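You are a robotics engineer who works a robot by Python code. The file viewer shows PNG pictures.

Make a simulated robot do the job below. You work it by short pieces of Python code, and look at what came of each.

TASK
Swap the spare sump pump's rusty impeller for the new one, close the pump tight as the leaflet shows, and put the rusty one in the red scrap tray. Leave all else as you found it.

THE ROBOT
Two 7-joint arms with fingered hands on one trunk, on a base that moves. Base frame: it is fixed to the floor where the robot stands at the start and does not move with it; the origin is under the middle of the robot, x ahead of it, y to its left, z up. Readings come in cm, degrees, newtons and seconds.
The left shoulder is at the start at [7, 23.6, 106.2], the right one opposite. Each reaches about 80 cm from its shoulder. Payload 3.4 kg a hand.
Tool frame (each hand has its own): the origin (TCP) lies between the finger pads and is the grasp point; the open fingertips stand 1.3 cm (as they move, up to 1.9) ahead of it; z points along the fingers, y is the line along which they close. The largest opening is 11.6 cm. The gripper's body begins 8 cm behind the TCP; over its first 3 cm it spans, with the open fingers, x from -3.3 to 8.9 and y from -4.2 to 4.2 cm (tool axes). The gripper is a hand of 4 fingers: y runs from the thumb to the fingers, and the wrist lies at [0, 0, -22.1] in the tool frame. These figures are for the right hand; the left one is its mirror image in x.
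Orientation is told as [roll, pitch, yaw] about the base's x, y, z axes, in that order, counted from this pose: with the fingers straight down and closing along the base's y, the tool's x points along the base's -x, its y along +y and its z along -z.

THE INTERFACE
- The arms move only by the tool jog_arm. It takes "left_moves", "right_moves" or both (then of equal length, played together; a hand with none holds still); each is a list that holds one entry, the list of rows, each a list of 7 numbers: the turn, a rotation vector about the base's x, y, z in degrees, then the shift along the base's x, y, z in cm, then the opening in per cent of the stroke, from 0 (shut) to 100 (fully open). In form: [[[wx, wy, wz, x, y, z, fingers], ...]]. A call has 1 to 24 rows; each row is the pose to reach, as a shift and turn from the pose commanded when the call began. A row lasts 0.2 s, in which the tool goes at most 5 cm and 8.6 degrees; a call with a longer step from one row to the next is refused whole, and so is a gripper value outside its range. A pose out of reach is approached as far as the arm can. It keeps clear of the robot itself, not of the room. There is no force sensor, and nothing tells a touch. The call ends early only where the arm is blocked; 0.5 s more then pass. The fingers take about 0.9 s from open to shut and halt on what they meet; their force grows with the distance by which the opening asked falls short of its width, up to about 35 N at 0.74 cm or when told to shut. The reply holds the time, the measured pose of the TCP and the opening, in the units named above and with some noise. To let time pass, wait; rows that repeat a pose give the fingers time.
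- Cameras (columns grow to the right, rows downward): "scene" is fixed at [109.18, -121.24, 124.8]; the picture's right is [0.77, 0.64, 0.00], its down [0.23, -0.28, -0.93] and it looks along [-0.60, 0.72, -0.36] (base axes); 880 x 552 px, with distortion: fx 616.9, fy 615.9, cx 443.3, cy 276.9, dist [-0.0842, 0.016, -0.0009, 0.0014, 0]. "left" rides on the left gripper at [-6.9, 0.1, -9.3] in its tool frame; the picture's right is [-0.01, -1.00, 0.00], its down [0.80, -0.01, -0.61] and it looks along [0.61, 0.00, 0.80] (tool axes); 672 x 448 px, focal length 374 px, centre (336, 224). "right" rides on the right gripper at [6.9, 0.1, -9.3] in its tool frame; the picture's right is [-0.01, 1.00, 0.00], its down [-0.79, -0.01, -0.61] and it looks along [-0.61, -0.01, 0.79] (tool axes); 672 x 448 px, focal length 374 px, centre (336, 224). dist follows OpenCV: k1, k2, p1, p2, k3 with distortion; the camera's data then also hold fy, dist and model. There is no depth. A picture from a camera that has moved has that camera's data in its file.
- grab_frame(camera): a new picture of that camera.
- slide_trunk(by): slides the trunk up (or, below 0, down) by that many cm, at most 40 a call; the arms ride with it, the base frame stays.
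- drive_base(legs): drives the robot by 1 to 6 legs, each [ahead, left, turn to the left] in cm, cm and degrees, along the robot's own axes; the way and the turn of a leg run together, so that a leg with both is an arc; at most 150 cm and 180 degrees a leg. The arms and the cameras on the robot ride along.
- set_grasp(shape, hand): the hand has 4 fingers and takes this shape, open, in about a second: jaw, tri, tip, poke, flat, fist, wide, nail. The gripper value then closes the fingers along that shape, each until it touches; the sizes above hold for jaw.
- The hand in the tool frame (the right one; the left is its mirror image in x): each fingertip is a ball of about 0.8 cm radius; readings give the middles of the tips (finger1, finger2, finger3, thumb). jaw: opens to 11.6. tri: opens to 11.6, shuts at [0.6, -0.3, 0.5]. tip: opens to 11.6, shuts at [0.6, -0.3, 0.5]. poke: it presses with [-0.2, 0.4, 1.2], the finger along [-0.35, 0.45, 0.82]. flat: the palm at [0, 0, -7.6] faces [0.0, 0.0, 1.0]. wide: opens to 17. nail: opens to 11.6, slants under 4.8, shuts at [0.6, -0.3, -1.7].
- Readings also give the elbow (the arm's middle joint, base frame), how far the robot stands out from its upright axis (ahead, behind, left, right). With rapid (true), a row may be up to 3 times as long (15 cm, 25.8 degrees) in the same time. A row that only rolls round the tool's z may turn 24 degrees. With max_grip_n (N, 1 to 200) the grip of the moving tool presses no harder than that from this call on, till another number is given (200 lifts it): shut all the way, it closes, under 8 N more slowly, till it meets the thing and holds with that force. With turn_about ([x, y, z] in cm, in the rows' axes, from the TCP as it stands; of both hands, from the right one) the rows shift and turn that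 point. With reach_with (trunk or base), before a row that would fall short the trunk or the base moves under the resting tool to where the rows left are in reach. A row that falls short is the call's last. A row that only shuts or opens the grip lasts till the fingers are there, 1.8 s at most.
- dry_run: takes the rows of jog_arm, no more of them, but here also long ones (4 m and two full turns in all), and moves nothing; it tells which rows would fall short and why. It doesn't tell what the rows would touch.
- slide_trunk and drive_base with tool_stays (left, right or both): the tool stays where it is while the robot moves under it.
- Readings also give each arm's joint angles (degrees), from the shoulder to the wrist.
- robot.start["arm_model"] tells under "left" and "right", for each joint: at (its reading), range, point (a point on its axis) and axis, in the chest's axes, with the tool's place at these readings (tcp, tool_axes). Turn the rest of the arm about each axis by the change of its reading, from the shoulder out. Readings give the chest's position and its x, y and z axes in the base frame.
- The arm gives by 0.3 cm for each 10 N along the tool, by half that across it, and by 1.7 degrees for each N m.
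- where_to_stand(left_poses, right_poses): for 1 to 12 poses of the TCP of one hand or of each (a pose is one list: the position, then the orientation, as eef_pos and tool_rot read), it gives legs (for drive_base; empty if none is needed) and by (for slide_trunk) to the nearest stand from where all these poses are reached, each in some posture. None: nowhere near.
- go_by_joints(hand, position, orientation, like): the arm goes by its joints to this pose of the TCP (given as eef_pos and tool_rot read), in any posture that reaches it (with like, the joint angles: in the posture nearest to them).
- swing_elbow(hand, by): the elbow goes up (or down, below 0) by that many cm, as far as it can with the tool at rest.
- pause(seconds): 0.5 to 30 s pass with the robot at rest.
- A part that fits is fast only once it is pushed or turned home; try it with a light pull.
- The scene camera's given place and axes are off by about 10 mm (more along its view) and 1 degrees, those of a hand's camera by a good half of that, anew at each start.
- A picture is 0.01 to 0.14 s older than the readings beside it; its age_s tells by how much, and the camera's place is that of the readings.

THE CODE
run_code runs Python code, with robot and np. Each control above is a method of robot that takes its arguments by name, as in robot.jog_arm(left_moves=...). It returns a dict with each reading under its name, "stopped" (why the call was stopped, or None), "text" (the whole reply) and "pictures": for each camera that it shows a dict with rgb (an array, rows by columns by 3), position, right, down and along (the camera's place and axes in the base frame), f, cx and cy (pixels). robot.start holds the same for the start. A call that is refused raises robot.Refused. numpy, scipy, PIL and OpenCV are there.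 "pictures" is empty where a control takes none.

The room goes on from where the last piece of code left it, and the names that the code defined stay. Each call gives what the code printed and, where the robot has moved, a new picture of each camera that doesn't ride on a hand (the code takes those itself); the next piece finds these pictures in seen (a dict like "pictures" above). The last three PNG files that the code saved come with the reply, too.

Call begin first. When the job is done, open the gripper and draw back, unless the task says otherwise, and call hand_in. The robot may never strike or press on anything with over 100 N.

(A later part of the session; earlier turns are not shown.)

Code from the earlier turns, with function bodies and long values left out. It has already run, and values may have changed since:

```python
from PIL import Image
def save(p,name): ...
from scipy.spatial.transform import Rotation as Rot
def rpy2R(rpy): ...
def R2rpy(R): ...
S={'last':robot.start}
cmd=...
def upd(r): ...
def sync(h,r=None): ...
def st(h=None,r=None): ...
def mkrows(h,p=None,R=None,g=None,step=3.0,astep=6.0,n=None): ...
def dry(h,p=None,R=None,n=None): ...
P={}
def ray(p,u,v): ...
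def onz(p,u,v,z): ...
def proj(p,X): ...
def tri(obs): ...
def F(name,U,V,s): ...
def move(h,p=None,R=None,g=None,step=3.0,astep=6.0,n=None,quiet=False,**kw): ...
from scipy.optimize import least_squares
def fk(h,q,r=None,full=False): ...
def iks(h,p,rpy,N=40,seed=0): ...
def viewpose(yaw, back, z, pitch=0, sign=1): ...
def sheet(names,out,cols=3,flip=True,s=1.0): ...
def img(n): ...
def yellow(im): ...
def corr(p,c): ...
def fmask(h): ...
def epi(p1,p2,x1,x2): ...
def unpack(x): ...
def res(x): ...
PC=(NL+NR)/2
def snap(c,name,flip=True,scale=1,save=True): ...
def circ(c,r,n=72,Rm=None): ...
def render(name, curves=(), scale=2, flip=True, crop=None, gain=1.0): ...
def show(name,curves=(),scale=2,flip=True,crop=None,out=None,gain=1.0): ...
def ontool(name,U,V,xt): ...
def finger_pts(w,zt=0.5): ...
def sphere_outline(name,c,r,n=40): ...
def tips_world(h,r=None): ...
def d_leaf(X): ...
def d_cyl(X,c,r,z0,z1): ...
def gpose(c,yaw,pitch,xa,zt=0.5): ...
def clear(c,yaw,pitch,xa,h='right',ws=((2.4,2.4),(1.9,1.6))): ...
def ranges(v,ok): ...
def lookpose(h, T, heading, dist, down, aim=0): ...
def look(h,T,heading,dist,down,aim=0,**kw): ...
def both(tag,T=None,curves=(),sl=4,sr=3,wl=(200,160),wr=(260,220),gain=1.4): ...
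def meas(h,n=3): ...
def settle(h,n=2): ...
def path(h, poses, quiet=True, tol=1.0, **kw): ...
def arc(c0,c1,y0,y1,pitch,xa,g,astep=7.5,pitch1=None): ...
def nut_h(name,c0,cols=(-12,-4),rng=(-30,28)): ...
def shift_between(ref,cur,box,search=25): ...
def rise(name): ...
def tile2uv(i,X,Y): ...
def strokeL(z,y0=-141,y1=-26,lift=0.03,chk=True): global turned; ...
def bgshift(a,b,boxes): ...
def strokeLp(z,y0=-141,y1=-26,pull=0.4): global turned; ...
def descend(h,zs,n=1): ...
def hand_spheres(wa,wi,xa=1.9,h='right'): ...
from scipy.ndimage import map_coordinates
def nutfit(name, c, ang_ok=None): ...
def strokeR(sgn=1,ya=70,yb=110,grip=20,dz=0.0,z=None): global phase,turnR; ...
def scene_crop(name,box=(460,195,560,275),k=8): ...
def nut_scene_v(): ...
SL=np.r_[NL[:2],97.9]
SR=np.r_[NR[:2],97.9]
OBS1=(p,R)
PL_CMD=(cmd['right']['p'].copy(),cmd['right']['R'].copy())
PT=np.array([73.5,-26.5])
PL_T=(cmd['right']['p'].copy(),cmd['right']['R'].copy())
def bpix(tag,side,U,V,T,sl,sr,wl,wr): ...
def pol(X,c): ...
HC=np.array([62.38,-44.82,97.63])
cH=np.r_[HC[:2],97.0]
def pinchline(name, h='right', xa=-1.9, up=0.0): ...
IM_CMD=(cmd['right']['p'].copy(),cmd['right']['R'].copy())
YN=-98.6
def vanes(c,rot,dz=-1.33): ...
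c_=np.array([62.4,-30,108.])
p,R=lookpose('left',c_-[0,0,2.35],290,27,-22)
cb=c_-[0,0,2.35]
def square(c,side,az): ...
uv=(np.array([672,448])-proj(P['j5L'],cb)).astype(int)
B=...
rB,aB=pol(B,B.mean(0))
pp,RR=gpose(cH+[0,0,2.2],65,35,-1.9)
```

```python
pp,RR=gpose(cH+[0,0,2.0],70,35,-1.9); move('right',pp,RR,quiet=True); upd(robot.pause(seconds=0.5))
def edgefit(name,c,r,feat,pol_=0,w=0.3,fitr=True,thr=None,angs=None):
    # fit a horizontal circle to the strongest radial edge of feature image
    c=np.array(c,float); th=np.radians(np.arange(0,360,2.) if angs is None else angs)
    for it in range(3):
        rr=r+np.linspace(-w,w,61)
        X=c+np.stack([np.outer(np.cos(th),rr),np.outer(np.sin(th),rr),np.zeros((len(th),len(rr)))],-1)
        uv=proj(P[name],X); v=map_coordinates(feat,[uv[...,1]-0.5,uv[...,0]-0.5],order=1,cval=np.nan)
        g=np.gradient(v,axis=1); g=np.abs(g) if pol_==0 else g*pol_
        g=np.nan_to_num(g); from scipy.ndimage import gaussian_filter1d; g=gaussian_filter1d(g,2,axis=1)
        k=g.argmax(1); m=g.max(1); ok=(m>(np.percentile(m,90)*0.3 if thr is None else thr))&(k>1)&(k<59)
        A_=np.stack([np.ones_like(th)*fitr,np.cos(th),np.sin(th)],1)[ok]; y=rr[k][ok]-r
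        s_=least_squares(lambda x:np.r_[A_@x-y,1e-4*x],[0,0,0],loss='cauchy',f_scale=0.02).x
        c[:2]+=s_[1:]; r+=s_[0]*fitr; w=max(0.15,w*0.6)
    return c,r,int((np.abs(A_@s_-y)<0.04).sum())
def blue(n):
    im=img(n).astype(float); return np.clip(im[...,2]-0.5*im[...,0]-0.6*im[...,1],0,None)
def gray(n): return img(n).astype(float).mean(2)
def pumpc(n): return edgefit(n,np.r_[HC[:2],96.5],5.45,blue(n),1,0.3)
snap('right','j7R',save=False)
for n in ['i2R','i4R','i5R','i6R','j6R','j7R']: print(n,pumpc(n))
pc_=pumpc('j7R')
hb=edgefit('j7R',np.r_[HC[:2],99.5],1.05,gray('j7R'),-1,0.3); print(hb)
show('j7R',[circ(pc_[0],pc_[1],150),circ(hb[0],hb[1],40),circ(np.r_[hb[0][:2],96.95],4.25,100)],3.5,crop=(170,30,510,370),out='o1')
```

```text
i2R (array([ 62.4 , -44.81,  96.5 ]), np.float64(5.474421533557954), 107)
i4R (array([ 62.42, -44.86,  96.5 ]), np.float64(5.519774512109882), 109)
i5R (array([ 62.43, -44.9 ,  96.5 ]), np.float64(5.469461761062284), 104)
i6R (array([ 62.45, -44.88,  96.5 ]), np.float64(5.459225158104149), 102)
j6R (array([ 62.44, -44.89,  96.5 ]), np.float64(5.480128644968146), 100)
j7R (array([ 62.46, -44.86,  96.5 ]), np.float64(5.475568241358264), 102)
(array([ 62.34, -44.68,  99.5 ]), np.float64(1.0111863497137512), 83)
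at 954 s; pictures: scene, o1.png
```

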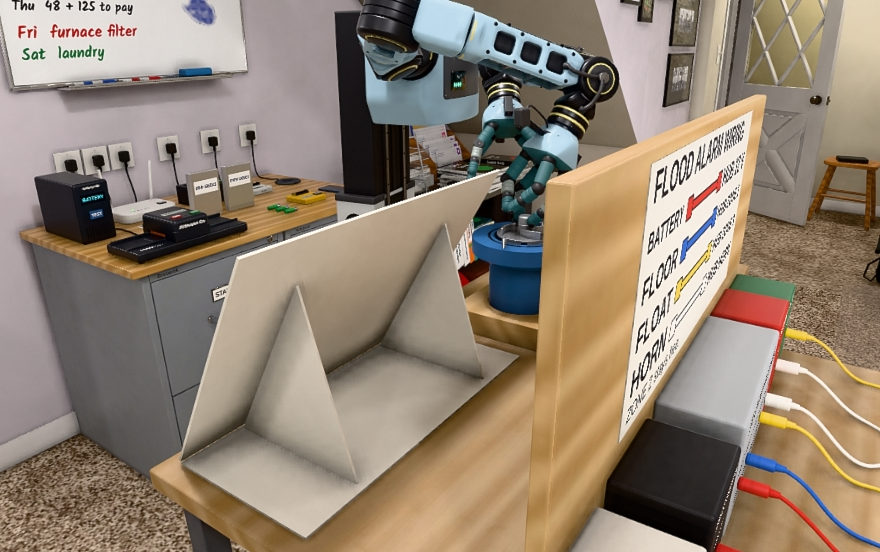

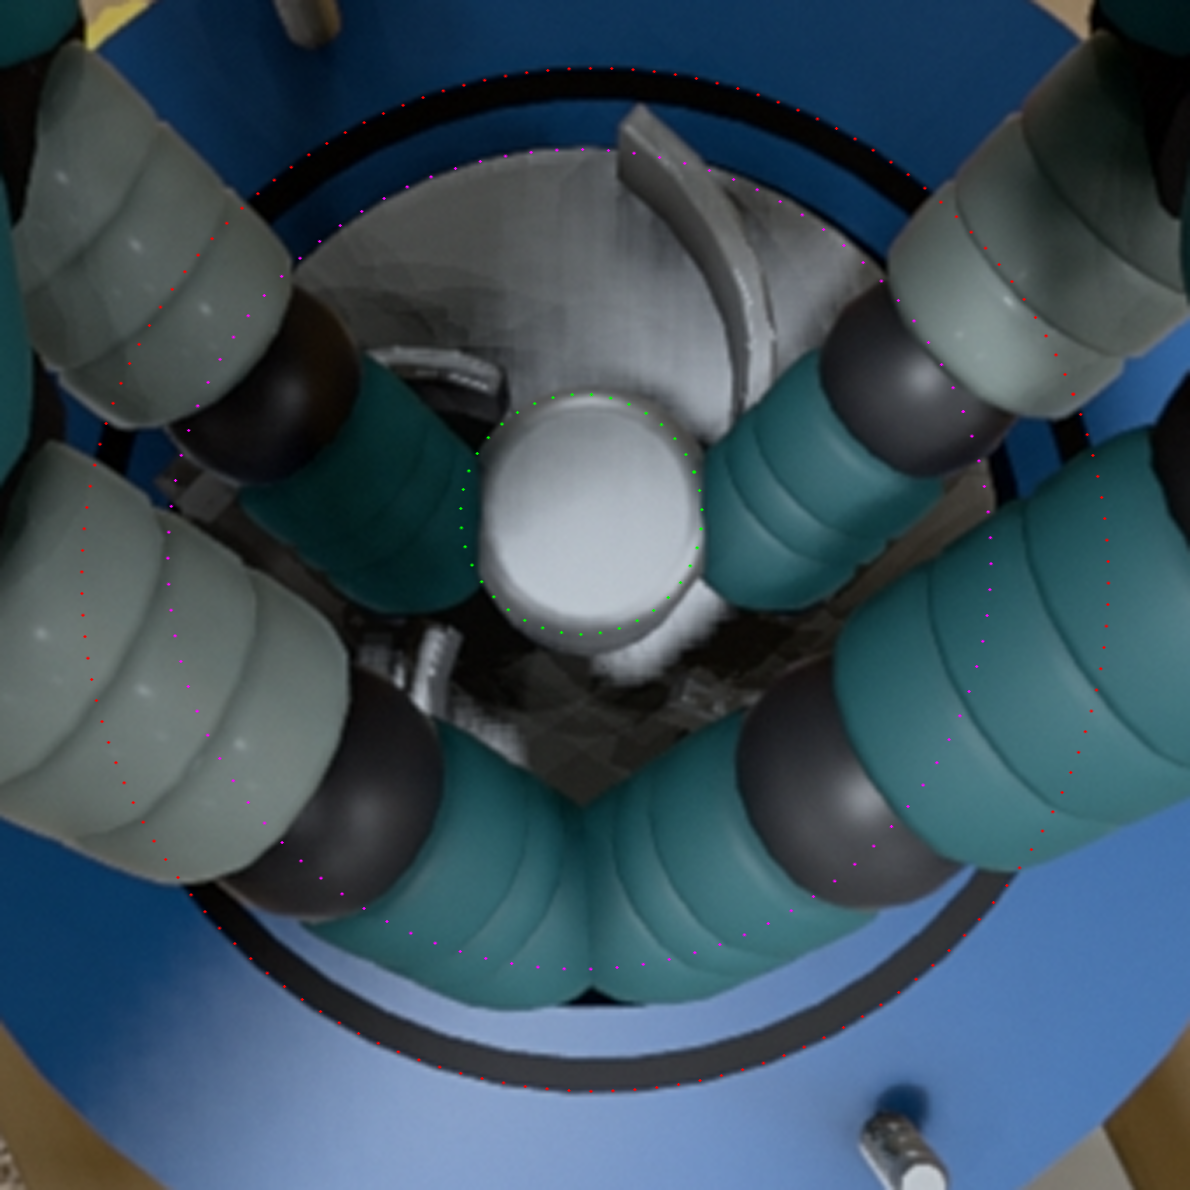

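```python
HUBPX=F('j7R',170+592.5/3.5,30+516.5/3.5,1)[1:]
def hub_off(n,zhub):
    pc_=pumpc(n)[0]; hb=onz(P[n],*HUBPX,zhub); return (pc_-hb)[:2]
print(hub_off('j7R',99.6))
move('right',cmd['right']['p']+[0.045,-0.15,-0.3],n=2,quiet=True); upd(robot.pause(seconds=0.5)); snap('right','q',save=False); o=hub_off('q',99.3); print(o)
move('right',cmd['right']['p']+[o[0]*0.8,o[1]*0.8,-0.2],n=2,quiet=True); upd(robot.pause(seconds=0.5)); snap('right','q',save=False); o=hub_off('q',99.1); print(o)
z0=cmd['right']['p'][2]; print(z0,IM_CMD[0])
descend('right',[z0-0.25,z0-0.5],1)
both('j8',np.r_[PC[:2],97],[],sl=3.5,wl=(240,180),wr=(380,400),sr=2); print(hub_off('j8R',98.6),pumpc('j8R'))
```

```text
[ 0.04 -0.11]
[0.02 0.02]
[-0.   -0.05]
99.99937125121149 [ 61.84 -45.97  98.5 ]
cmd z 99.75 err [-0.03  0.12 -0.07] rot [ 0.35 -0.21  0.36]
cmd z 99.50 err [ 0.03  0.17 -0.02] rot [ 0.38 -0.14  0.4 ]
[-0.07  0.05] (array([ 62.4 , -44.87,  96.5 ]), np.float64(5.498863655447223), 102)
at 959 s; pictures: scene, j8.png
```

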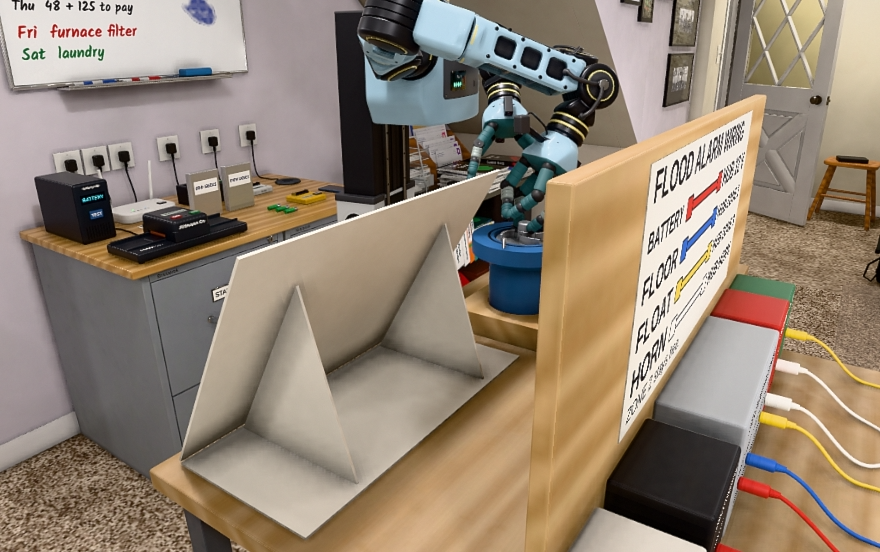

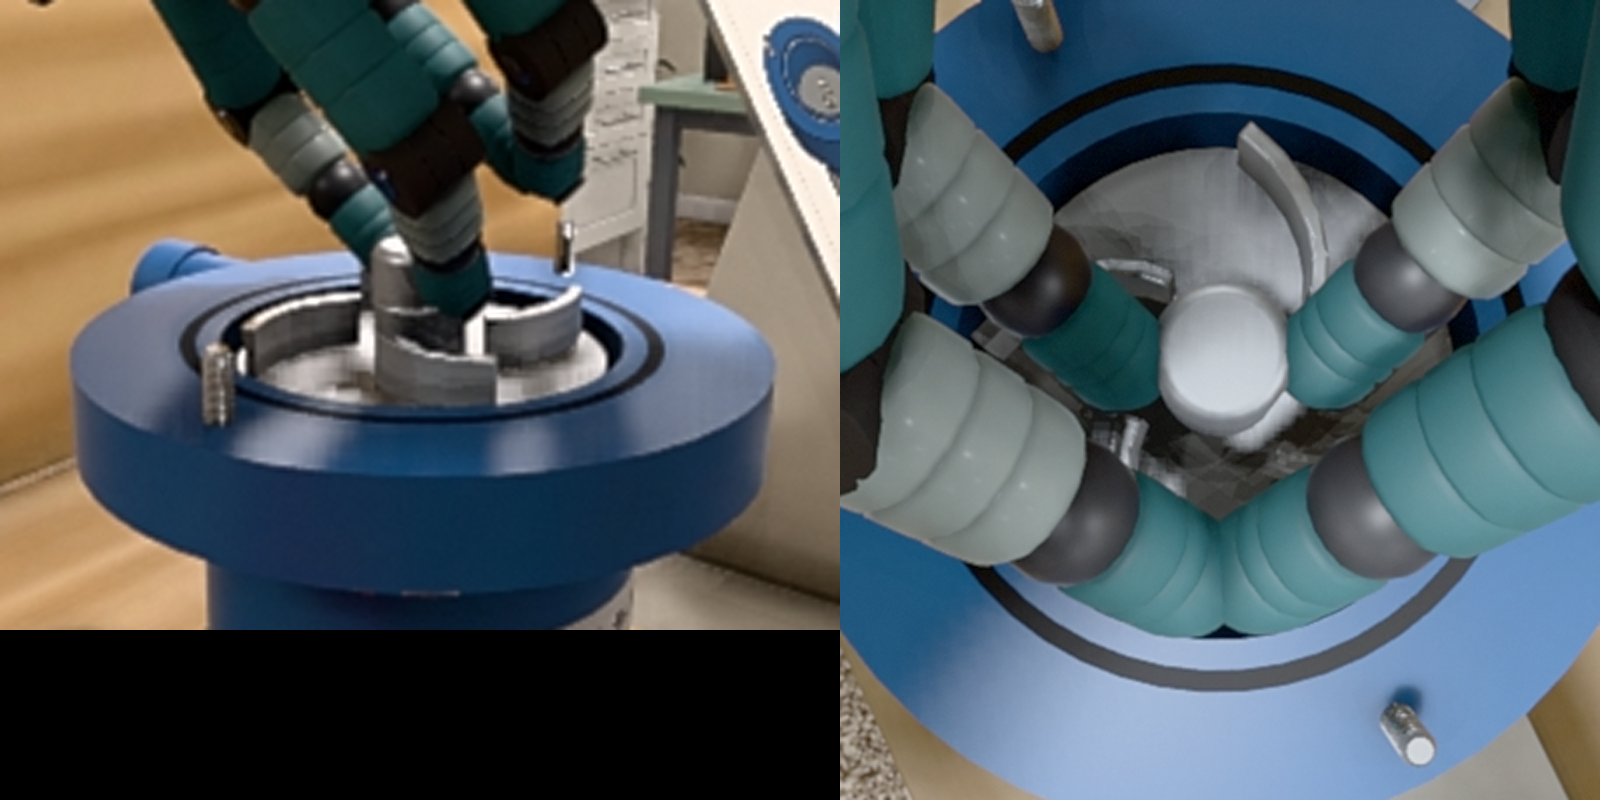

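```python
move('right',cmd['right']['p']+[-0.03,0.02,0],quiet=True)
descend('right',[99.2,98.9,98.65,98.45,98.3,98.15],2)
both('j9',np.r_[PC[:2],97],[],sl=3.5,wl=(240,180),wr=(380,400),sr=2); print(pumpc('j9R'))
```

```text
cmd z 99.20 err [ 0.17  0.1  -0.08] rot [ 0.35 -0.21  0.36]
cmd z 98.90 err [-0.03  0.01  0.02] rot [ 0.3  -0.06  0.17]
cmd z 98.65 err [ 0.03  0.13 -0.01] rot [ 0.28 -0.1   0.2 ]
cmd z 98.45 err [0.05 0.14 0.06] rot [ 0.28 -0.1   0.2 ]
cmd z 98.30 err [0.07 0.14 0.17] rot [ 0.47 -0.17  0.3 ]
cmd z 98.15 err [-0.07  0.11  0.34] rot [ 0.3  -0.2   0.26]
(array([ 62.5 , -44.81,  96.5 ]), np.float64(5.449818192161832), 108)
at 970 s; pictures: scene, j9.png
```

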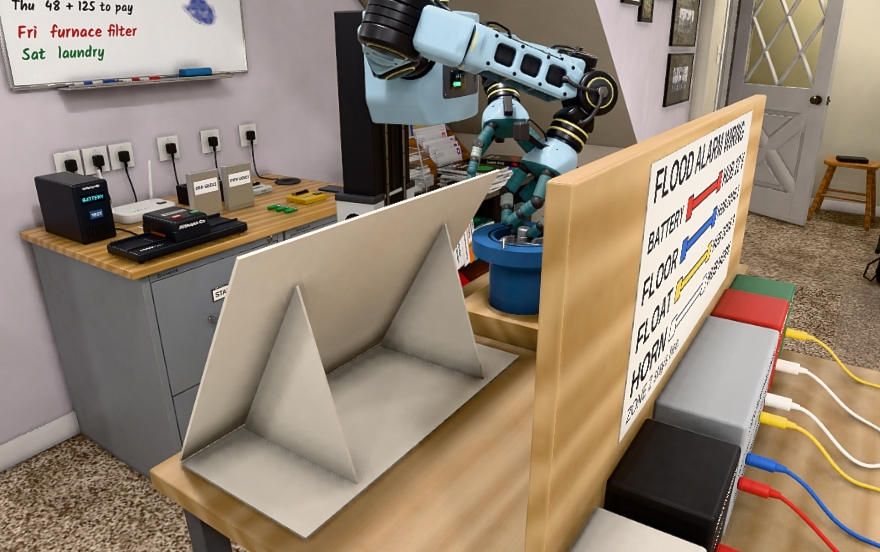

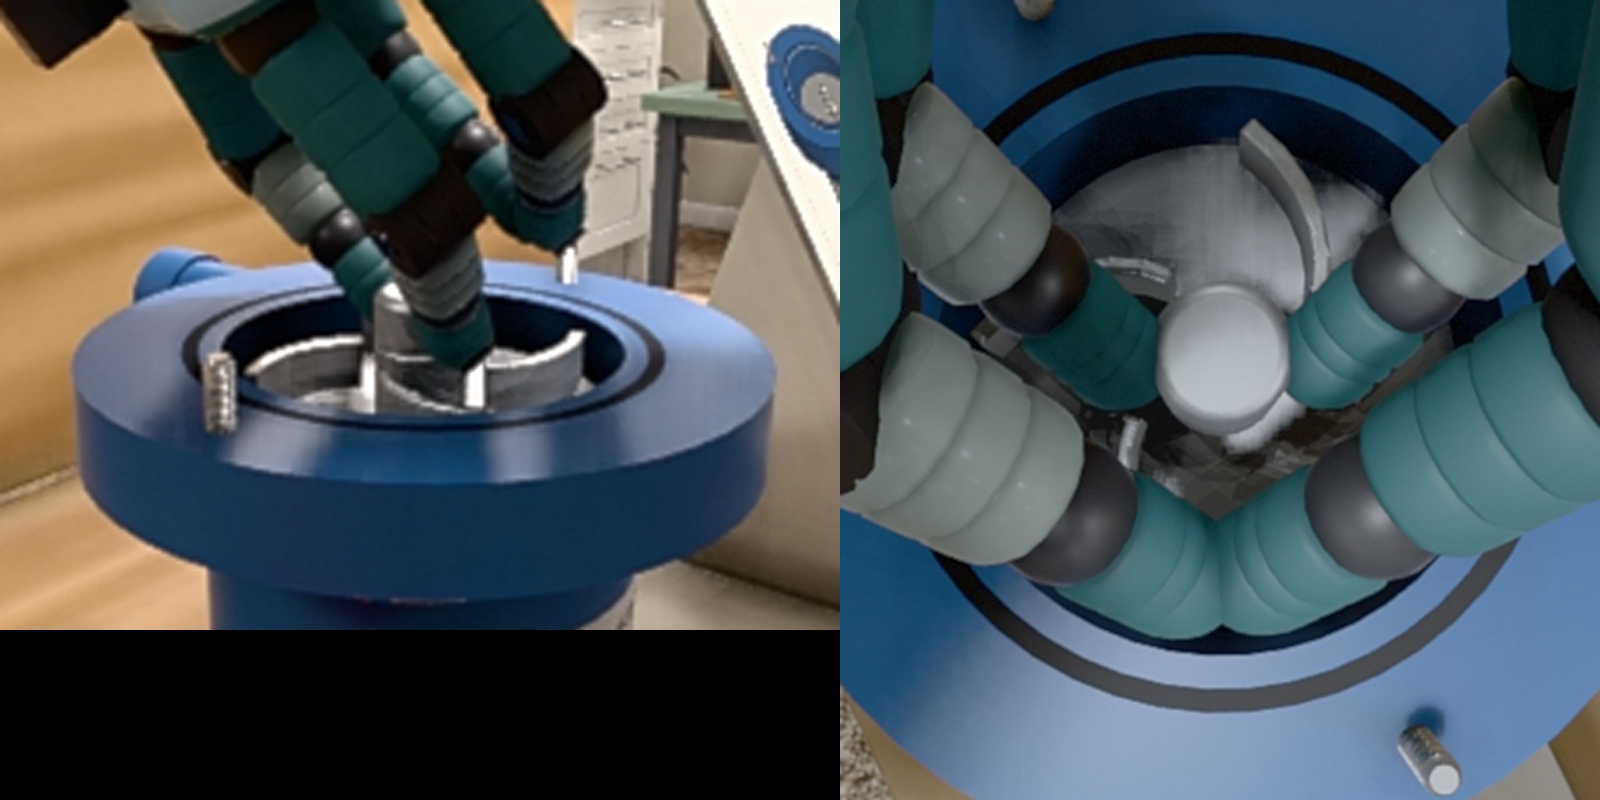

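```python
move('right',np.r_[cmd['right']['p'][:2],98.45],quiet=True)
move('right',g=28,quiet=True)
move('right',cmd['right']['p']+[0,0,2.6],step=0.8,quiet=True); upd(robot.pause(seconds=0.5))
both('j10',np.r_[PC[:2],97],[circ(HC,1.03,30)],sl=3.5,wl=(240,180),wr=(380,400),sr=2)
cc=(np.array([672,448])-proj(P['j10L'],HC)).astype(int); box=(cc[0]-75,cc[1]-25,cc[0]+75,cc[1]+50)
Image.fromarray(np.vstack([render(n,[],6,True,box) for n in ['i2L','j10L']])).save('o1.png')
```

```text
at 974 s; pictures: scene, j10.png, o1.png
```

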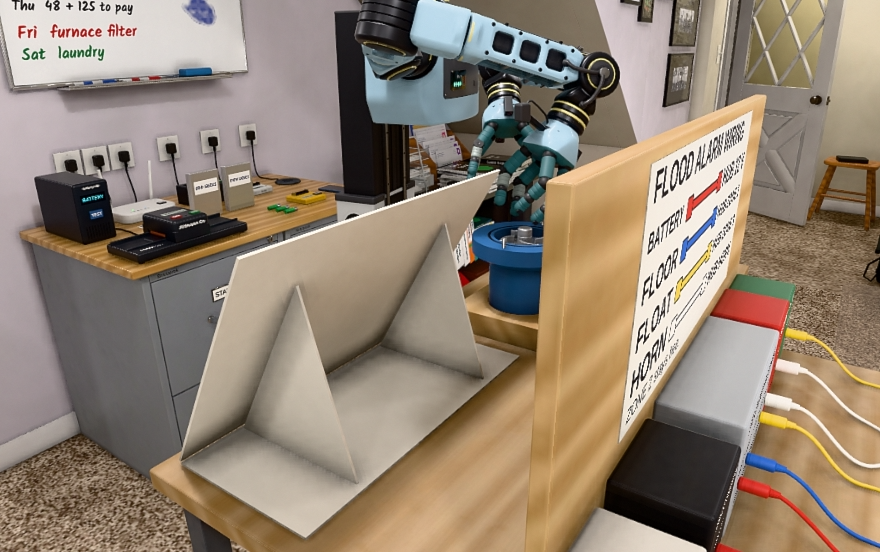

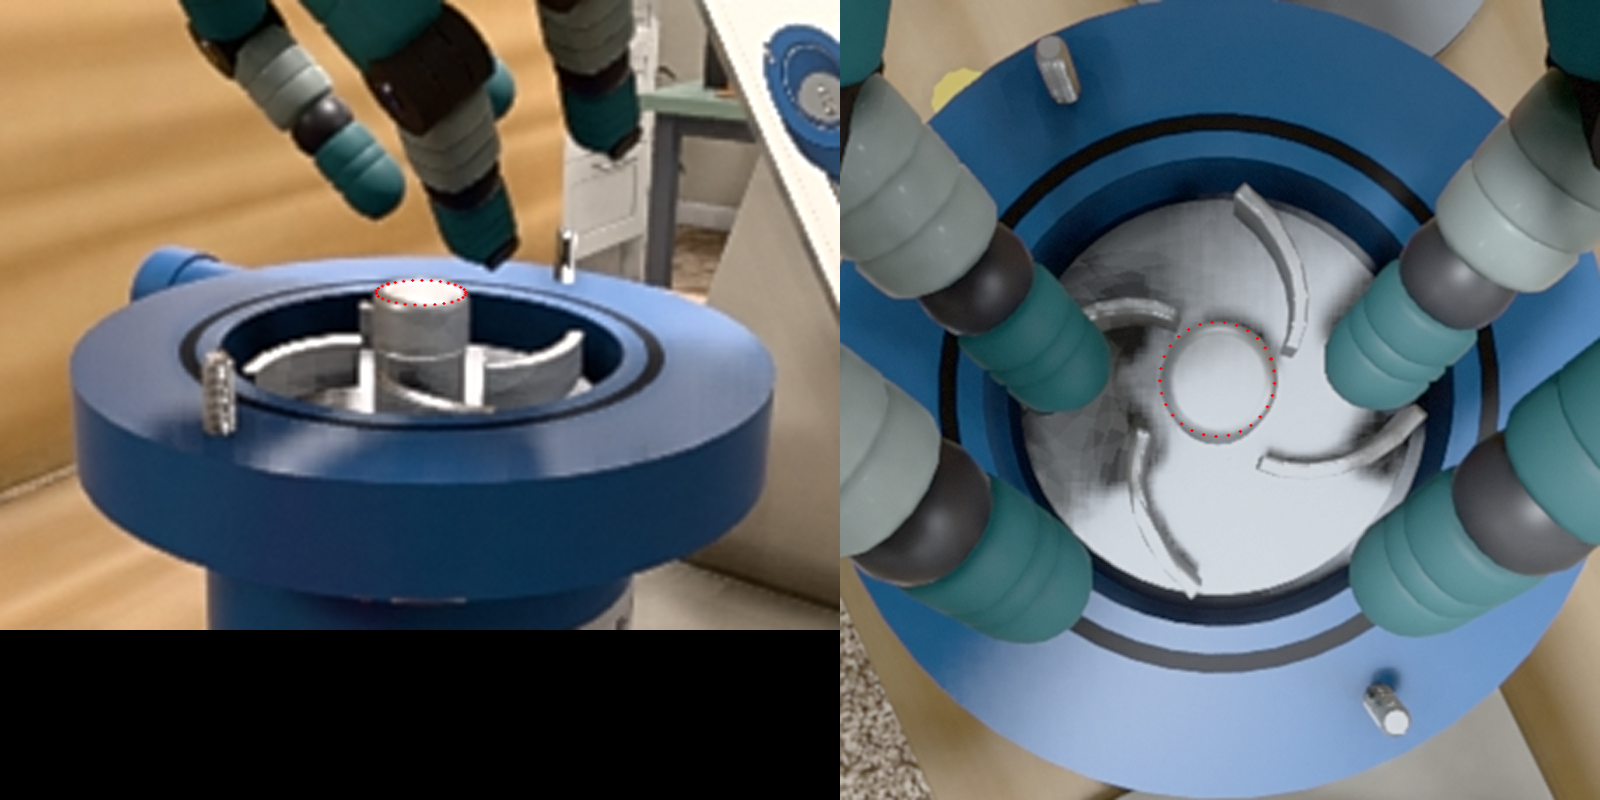

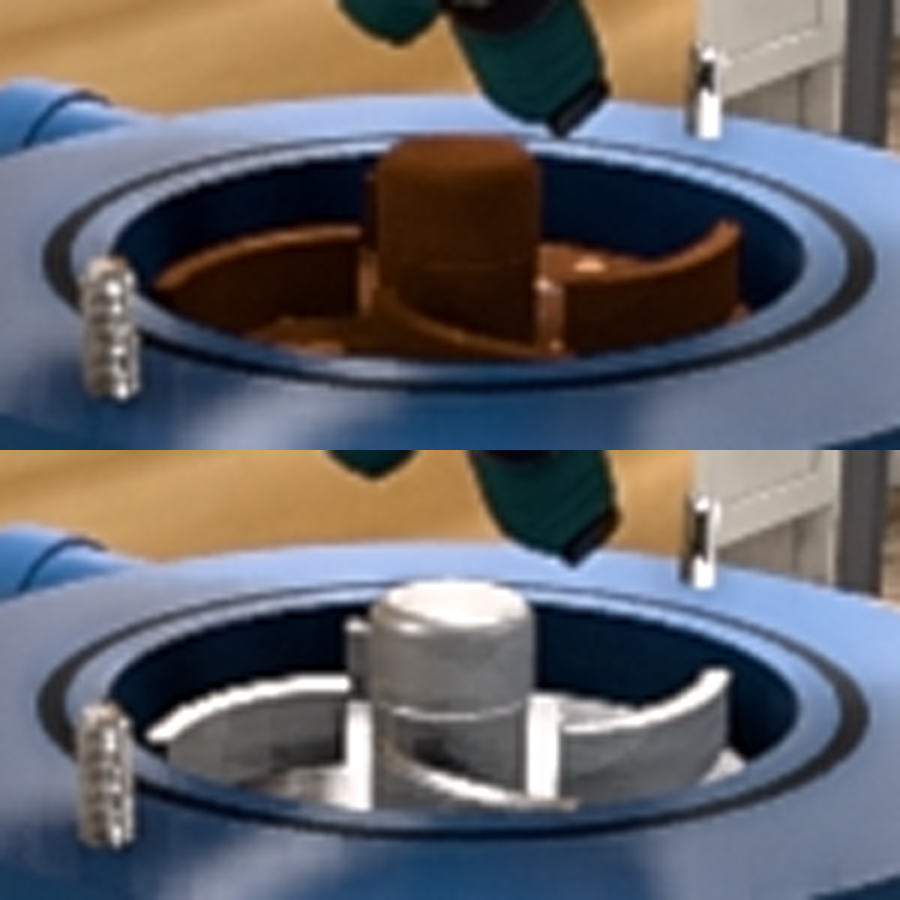

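```python
move('right',cmd['right']['p']+[0,0,8],quiet=True)
move('left',[46,-8,108],[0,30,120],quiet=True)
move('right',[66,-36,108],[0,10,-10],g=45,quiet=True)
move('right',[PT[0],PT[1],102],PL_T[1],quiet=True)
move('right',[PT[0],PT[1],86],step=2); settle('right')
move('right',[PL_T[0][0],PL_T[0][1],83.85],step=0.7); upd(robot.pause(seconds=0.5))
snap('right','k1R',save=False)
Image.fromarray(np.hstack([render(n,[],2.2,True,(150,60,530,380),g_) for n,g_ in [('k1R',1.4),('p2R',1.2)]])).save('o1.png')
```

```text
right pos [73.56, -26.24, 86.06] rot [-0.3, -0.1, -84.2] gap 5.17 q [92.6, 37.1, -123.4, 70.8, 103.7, -61.1, 38.7] elb [52.03, -42.69, 122.47]
 t 985.9 stopped None
settle err [0.04 0.27 0.06] [-0.22  0.18  0.15]
right pos [73.45, -26.43, 83.87] rot [-0.2, -0.2, -84.2] gap 5.17 q [89.5, 36.4, -123.1, 68.6, 103.0, -59.2, 38.0] elb [52.18, -42.46, 121.56]
 t 988.8 stopped None
at 989 s; pictures: scene, o1.png
```

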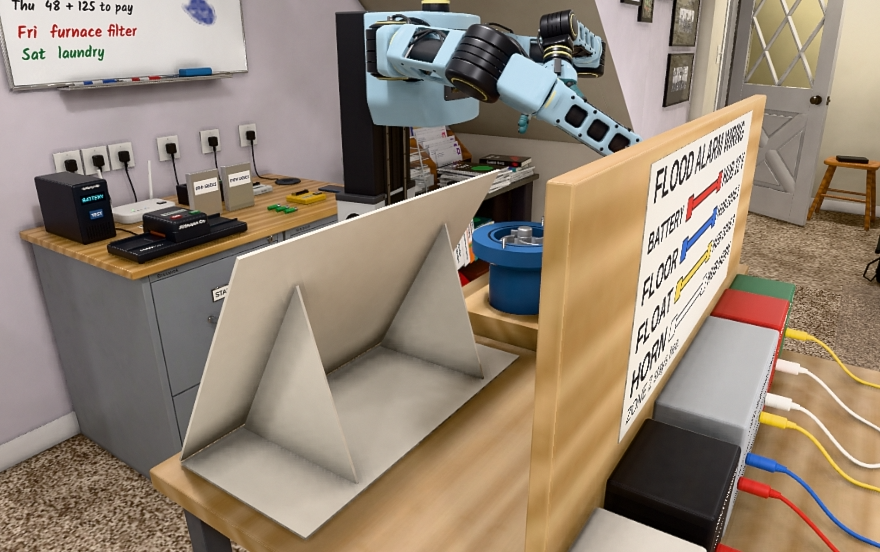

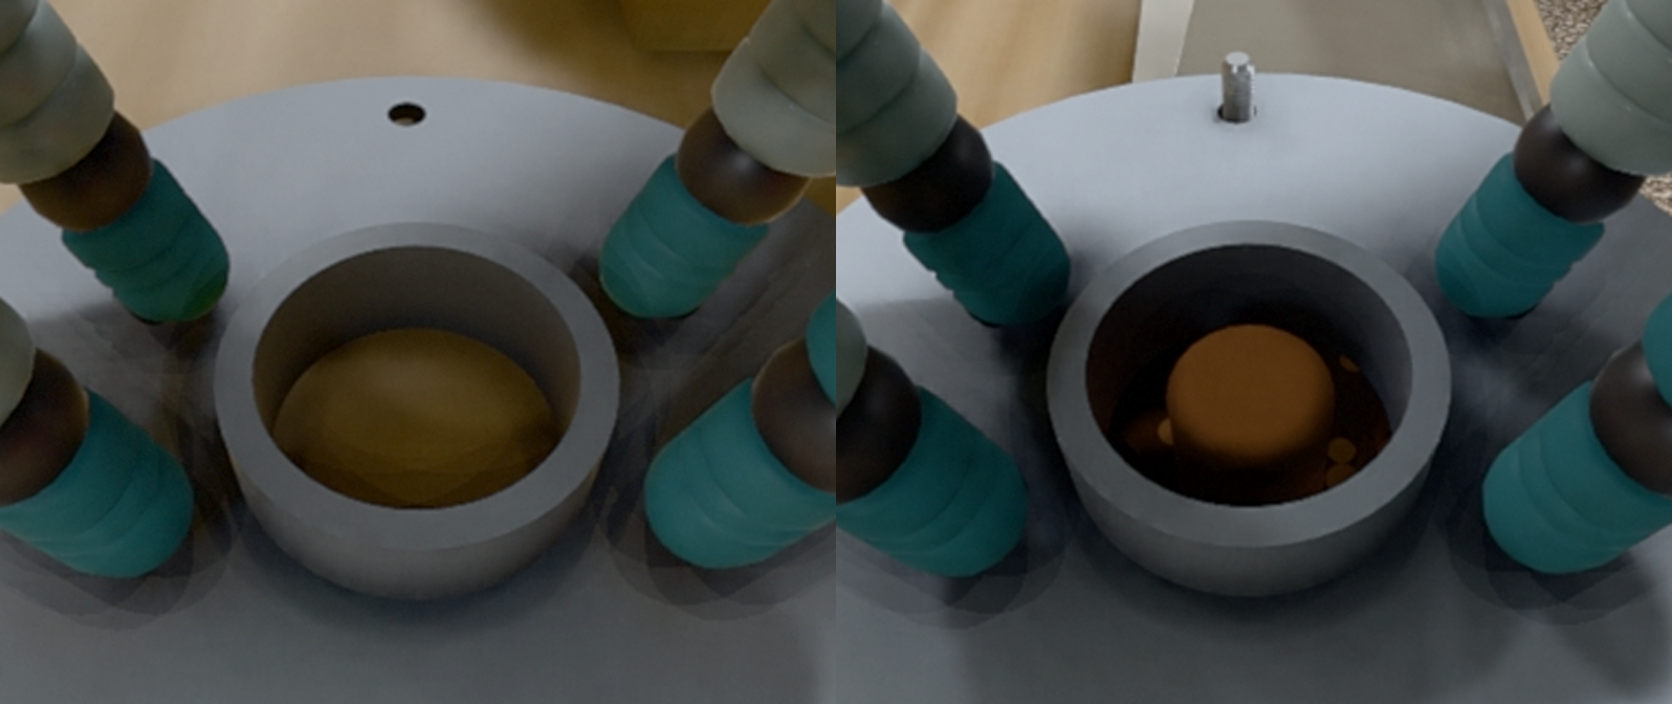

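```python
move('right',g=0,max_grip_n=15,quiet=True); print(S['last']['right_fingertips'])
move('right',cmd['right']['p']+[0,0,1.5],step=0.4,quiet=True)
move('right',[PT[0],PT[1],104],step=1.5,quiet=True)
move('right',[PL_CMD[0][0],PL_CMD[0][1]+0.2,104],PL_CMD[1],step=1.5,quiet=True)
move('left',*OBS1,quiet=True)
move('right',[62.46,-44.92,100.1],step=0.8); settle('right')
both('k2',np.r_[PC[:2],97],[],sl=3.5,wl=(240,180),wr=(380,400),sr=2)
Image.fromarray(np.hstack([render(n,[],2.2,True,(150,60,530,380),g_) for n,g_ in [('k2R',1.2),('p5R',1.2)]])).save('o1.png')
```

```text
[[1.9, 2.37, 0.53], [-1.87, 2.12, 0.48], [-1.9, -2.08, 0.47], [1.93, -2.43, 0.38]]
right pos [62.57, -45.05, 100.07] rot [-0.2, -0.2, -84.0] gap 3.11 q [120.7, 89.0, -122.7, 110.8, 89.5, -88.1, 30.9] elb [36.03, -60.39, 123.67]
 t 1003.0 stopped None
settle err [ 0.11 -0.15 -0.04] [-0.11  0.09  0.1 ]
at 1005 s; pictures: scene, k2.png, o1.png
```

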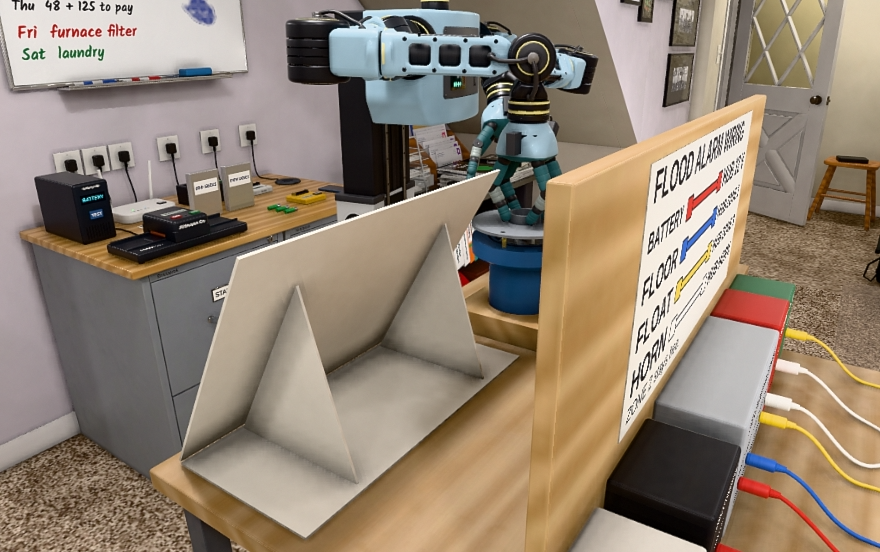

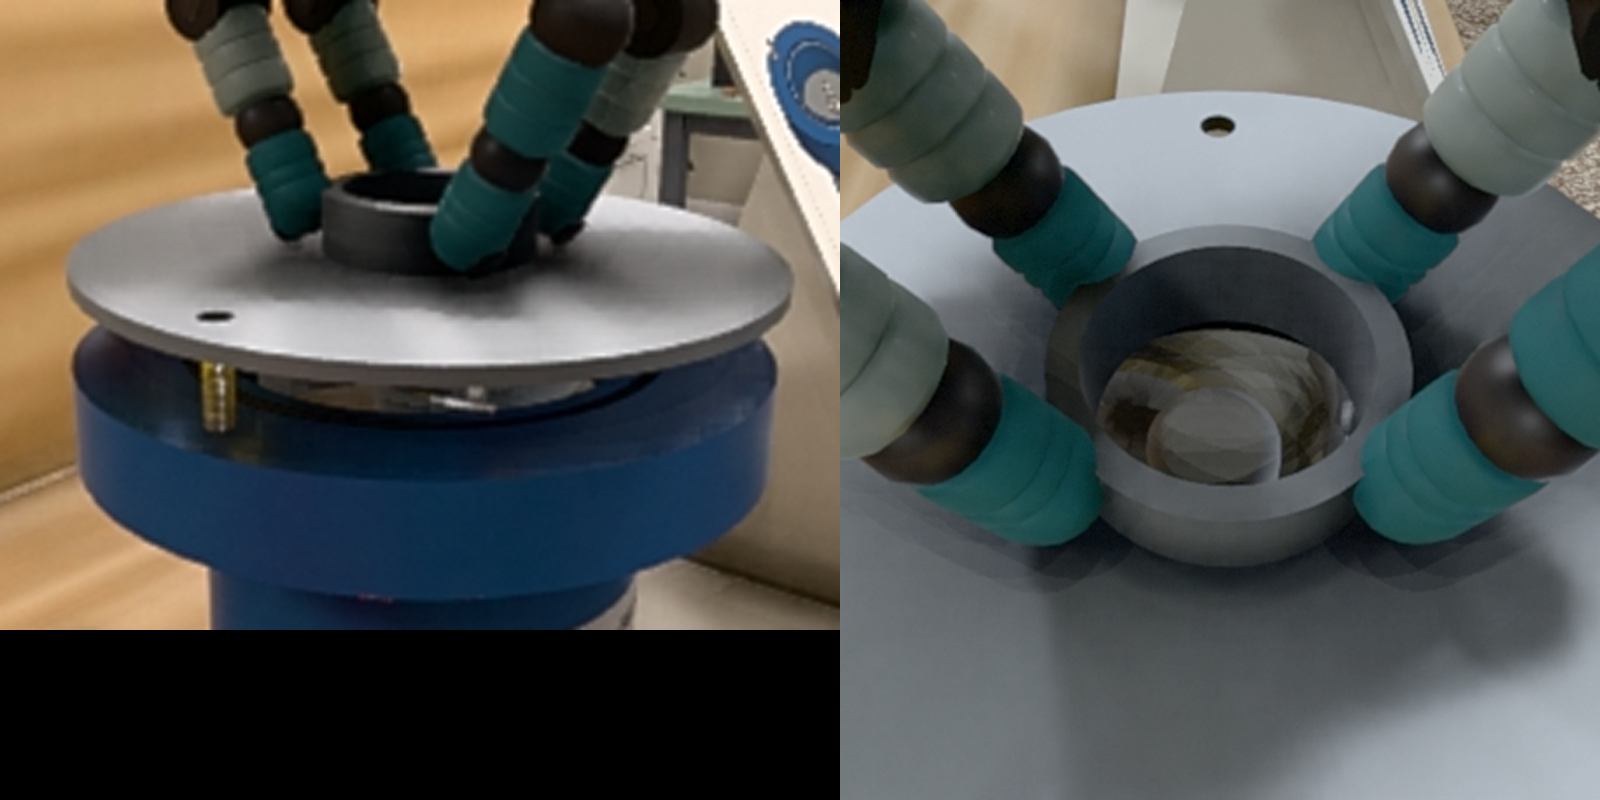

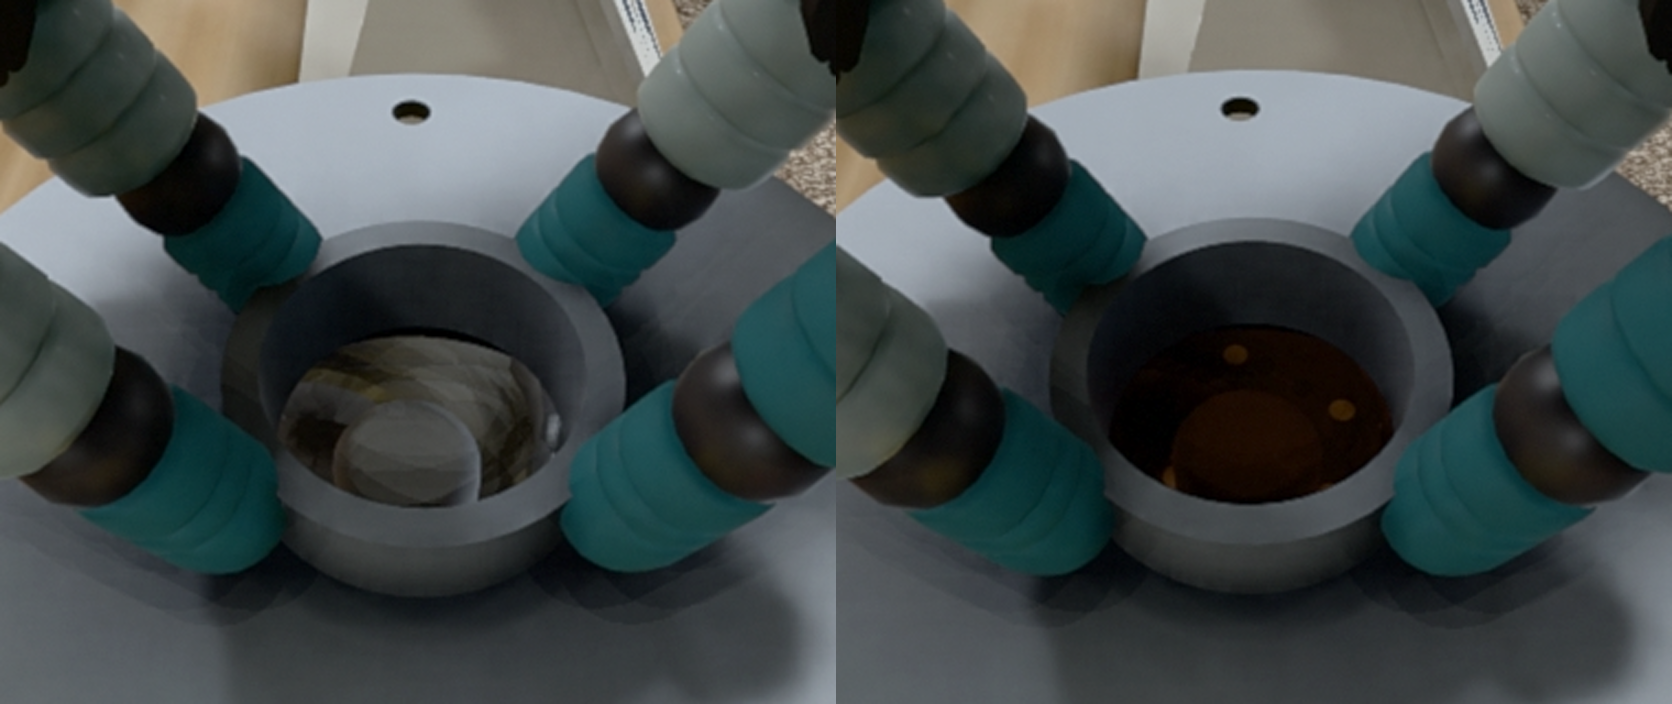

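```python
move('right',cmd['right']['p']+[0.12,0.0,-0.25],n=2,quiet=True)
descend('right',[99.65,99.45,99.25],1)
def holes(tag,zoom=8):
    snap('left',tag+'L',save=False);snap('right',tag+'R',save=False)
    ims=[]
    for n,T,z,w in [(tag+'L',SL,zoom,30),(tag+'R',SR,zoom*0.75,40),(tag+'L',SR,zoom,30)]:
        cc=(np.array([672,448])-proj(P[n],T)).astype(int); ims.append(render(n,[],z,True,(cc[0]-w,max(0,cc[1]-w),cc[0]+w,max(0,cc[1]-w)+2*w),1.2))
    Image.fromarray(np.hstack(ims)).save(tag+'h.png')
holes('k3')
both('k3',np.r_[PC[:2],97],[],sl=3.5,wl=(240,180),wr=(380,400),sr=2)
```

```text
cmd z 99.65 err [-0.15  0.08  0.1 ] rot [ 0.1   0.01 -0.2 ]
cmd z 99.45 err [-0.18  0.07  0.26] rot [ 0.11 -0.09 -0.2 ]
cmd z 99.25 err [-0.19  0.1   0.14] rot [-0.2  -0.02 -0.2 ]
at 1011 s; pictures: scene, k3h.png, k3.png
```

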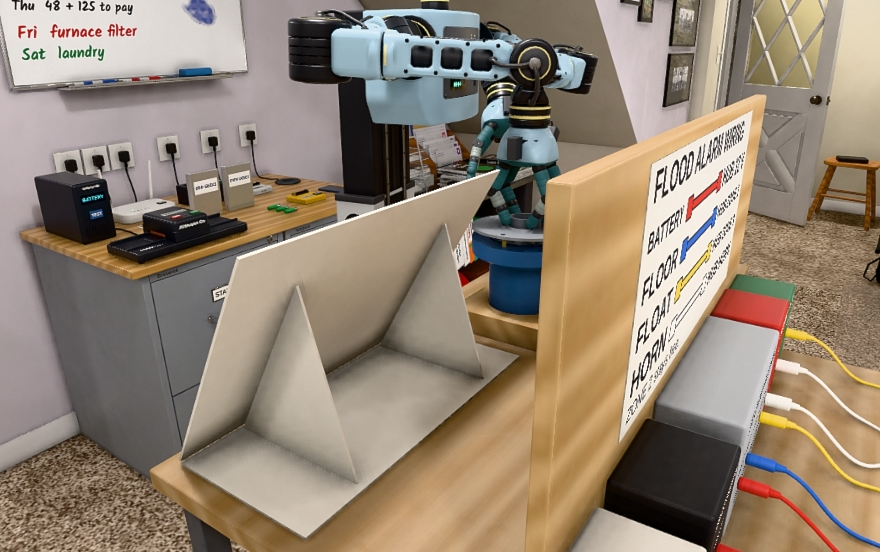

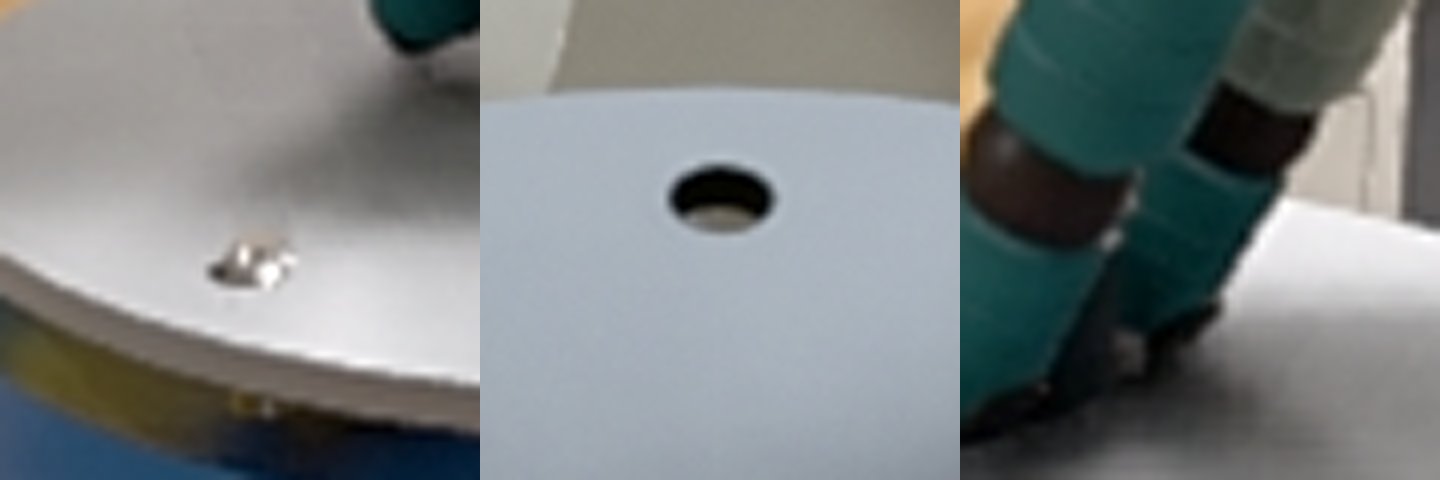

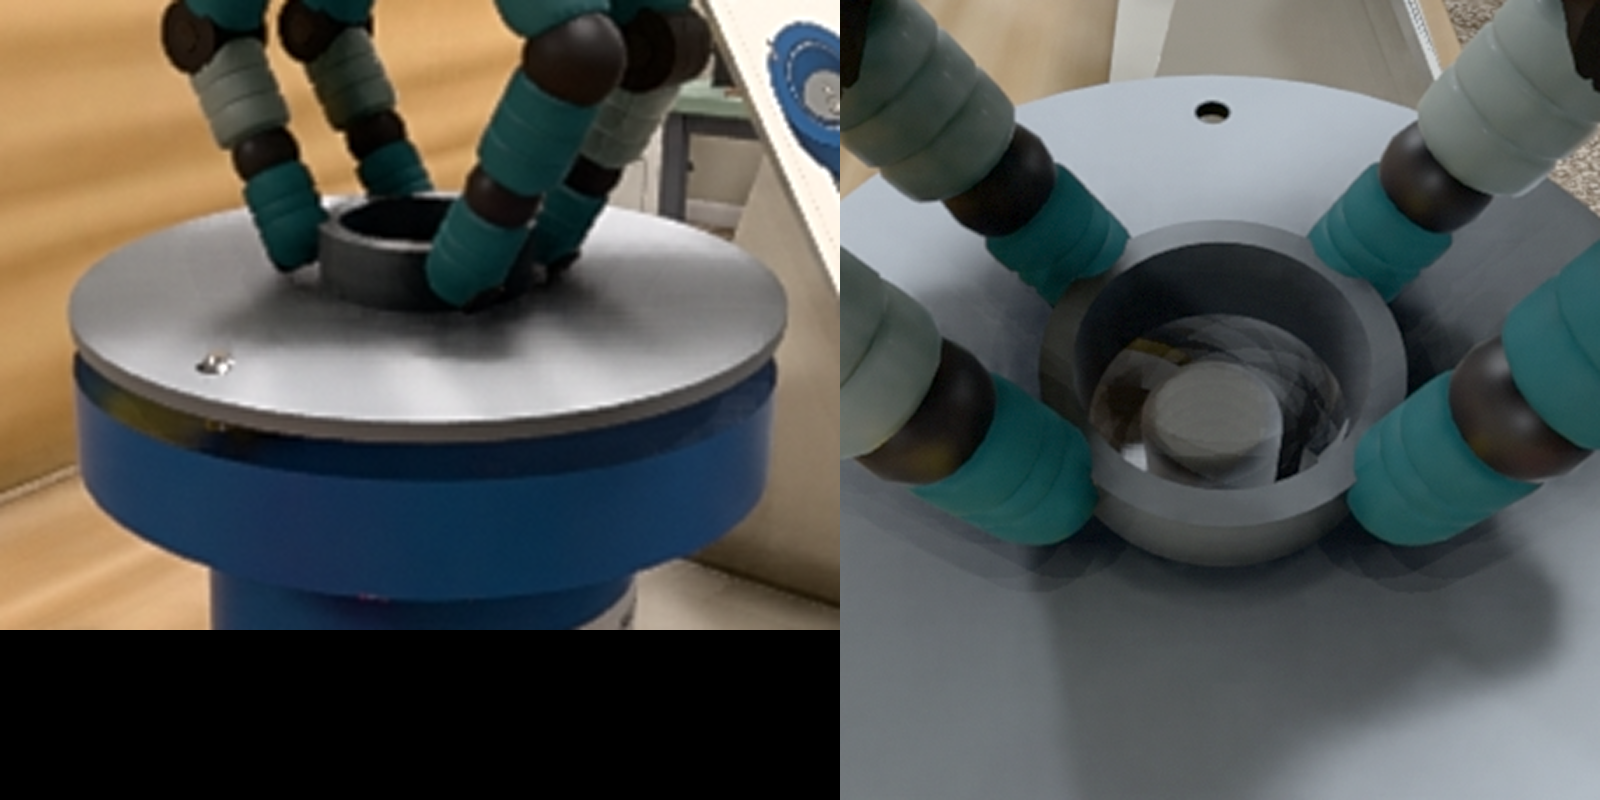

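```python
a=scene_crop(None)
def rot_about(h,c,deg,dz=0,dxy=(0,0)):
    Rz=Rot.from_euler('z',deg,degrees=True).as_matrix(); c=np.r_[c[:2],cmd[h]['p'][2]]
    move(h,c+Rz@(cmd[h]['p']-c)+[dxy[0],dxy[1],dz],Rz@cmd[h]['R'],n=3,quiet=True)
move('right',cmd['right']['p']+[0,0,0.12],quiet=True)
rot_about('right',SL,1.1,0,(-0.02,0))
print(meas('right',1)[0]-cmd['right']['p'])
holes('k4'); b=scene_crop(None)
Image.fromarray(np.hstack([a,b])).save('o1.png')
both('k4',np.r_[PC[:2],97],[],sl=3.5,wl=(240,180),wr=(380,400),sr=2)
```

```text
[-0.19 -0.13  0.22]
at 1013 s; pictures: scene, k4h.png, o1.png, k4.png
```

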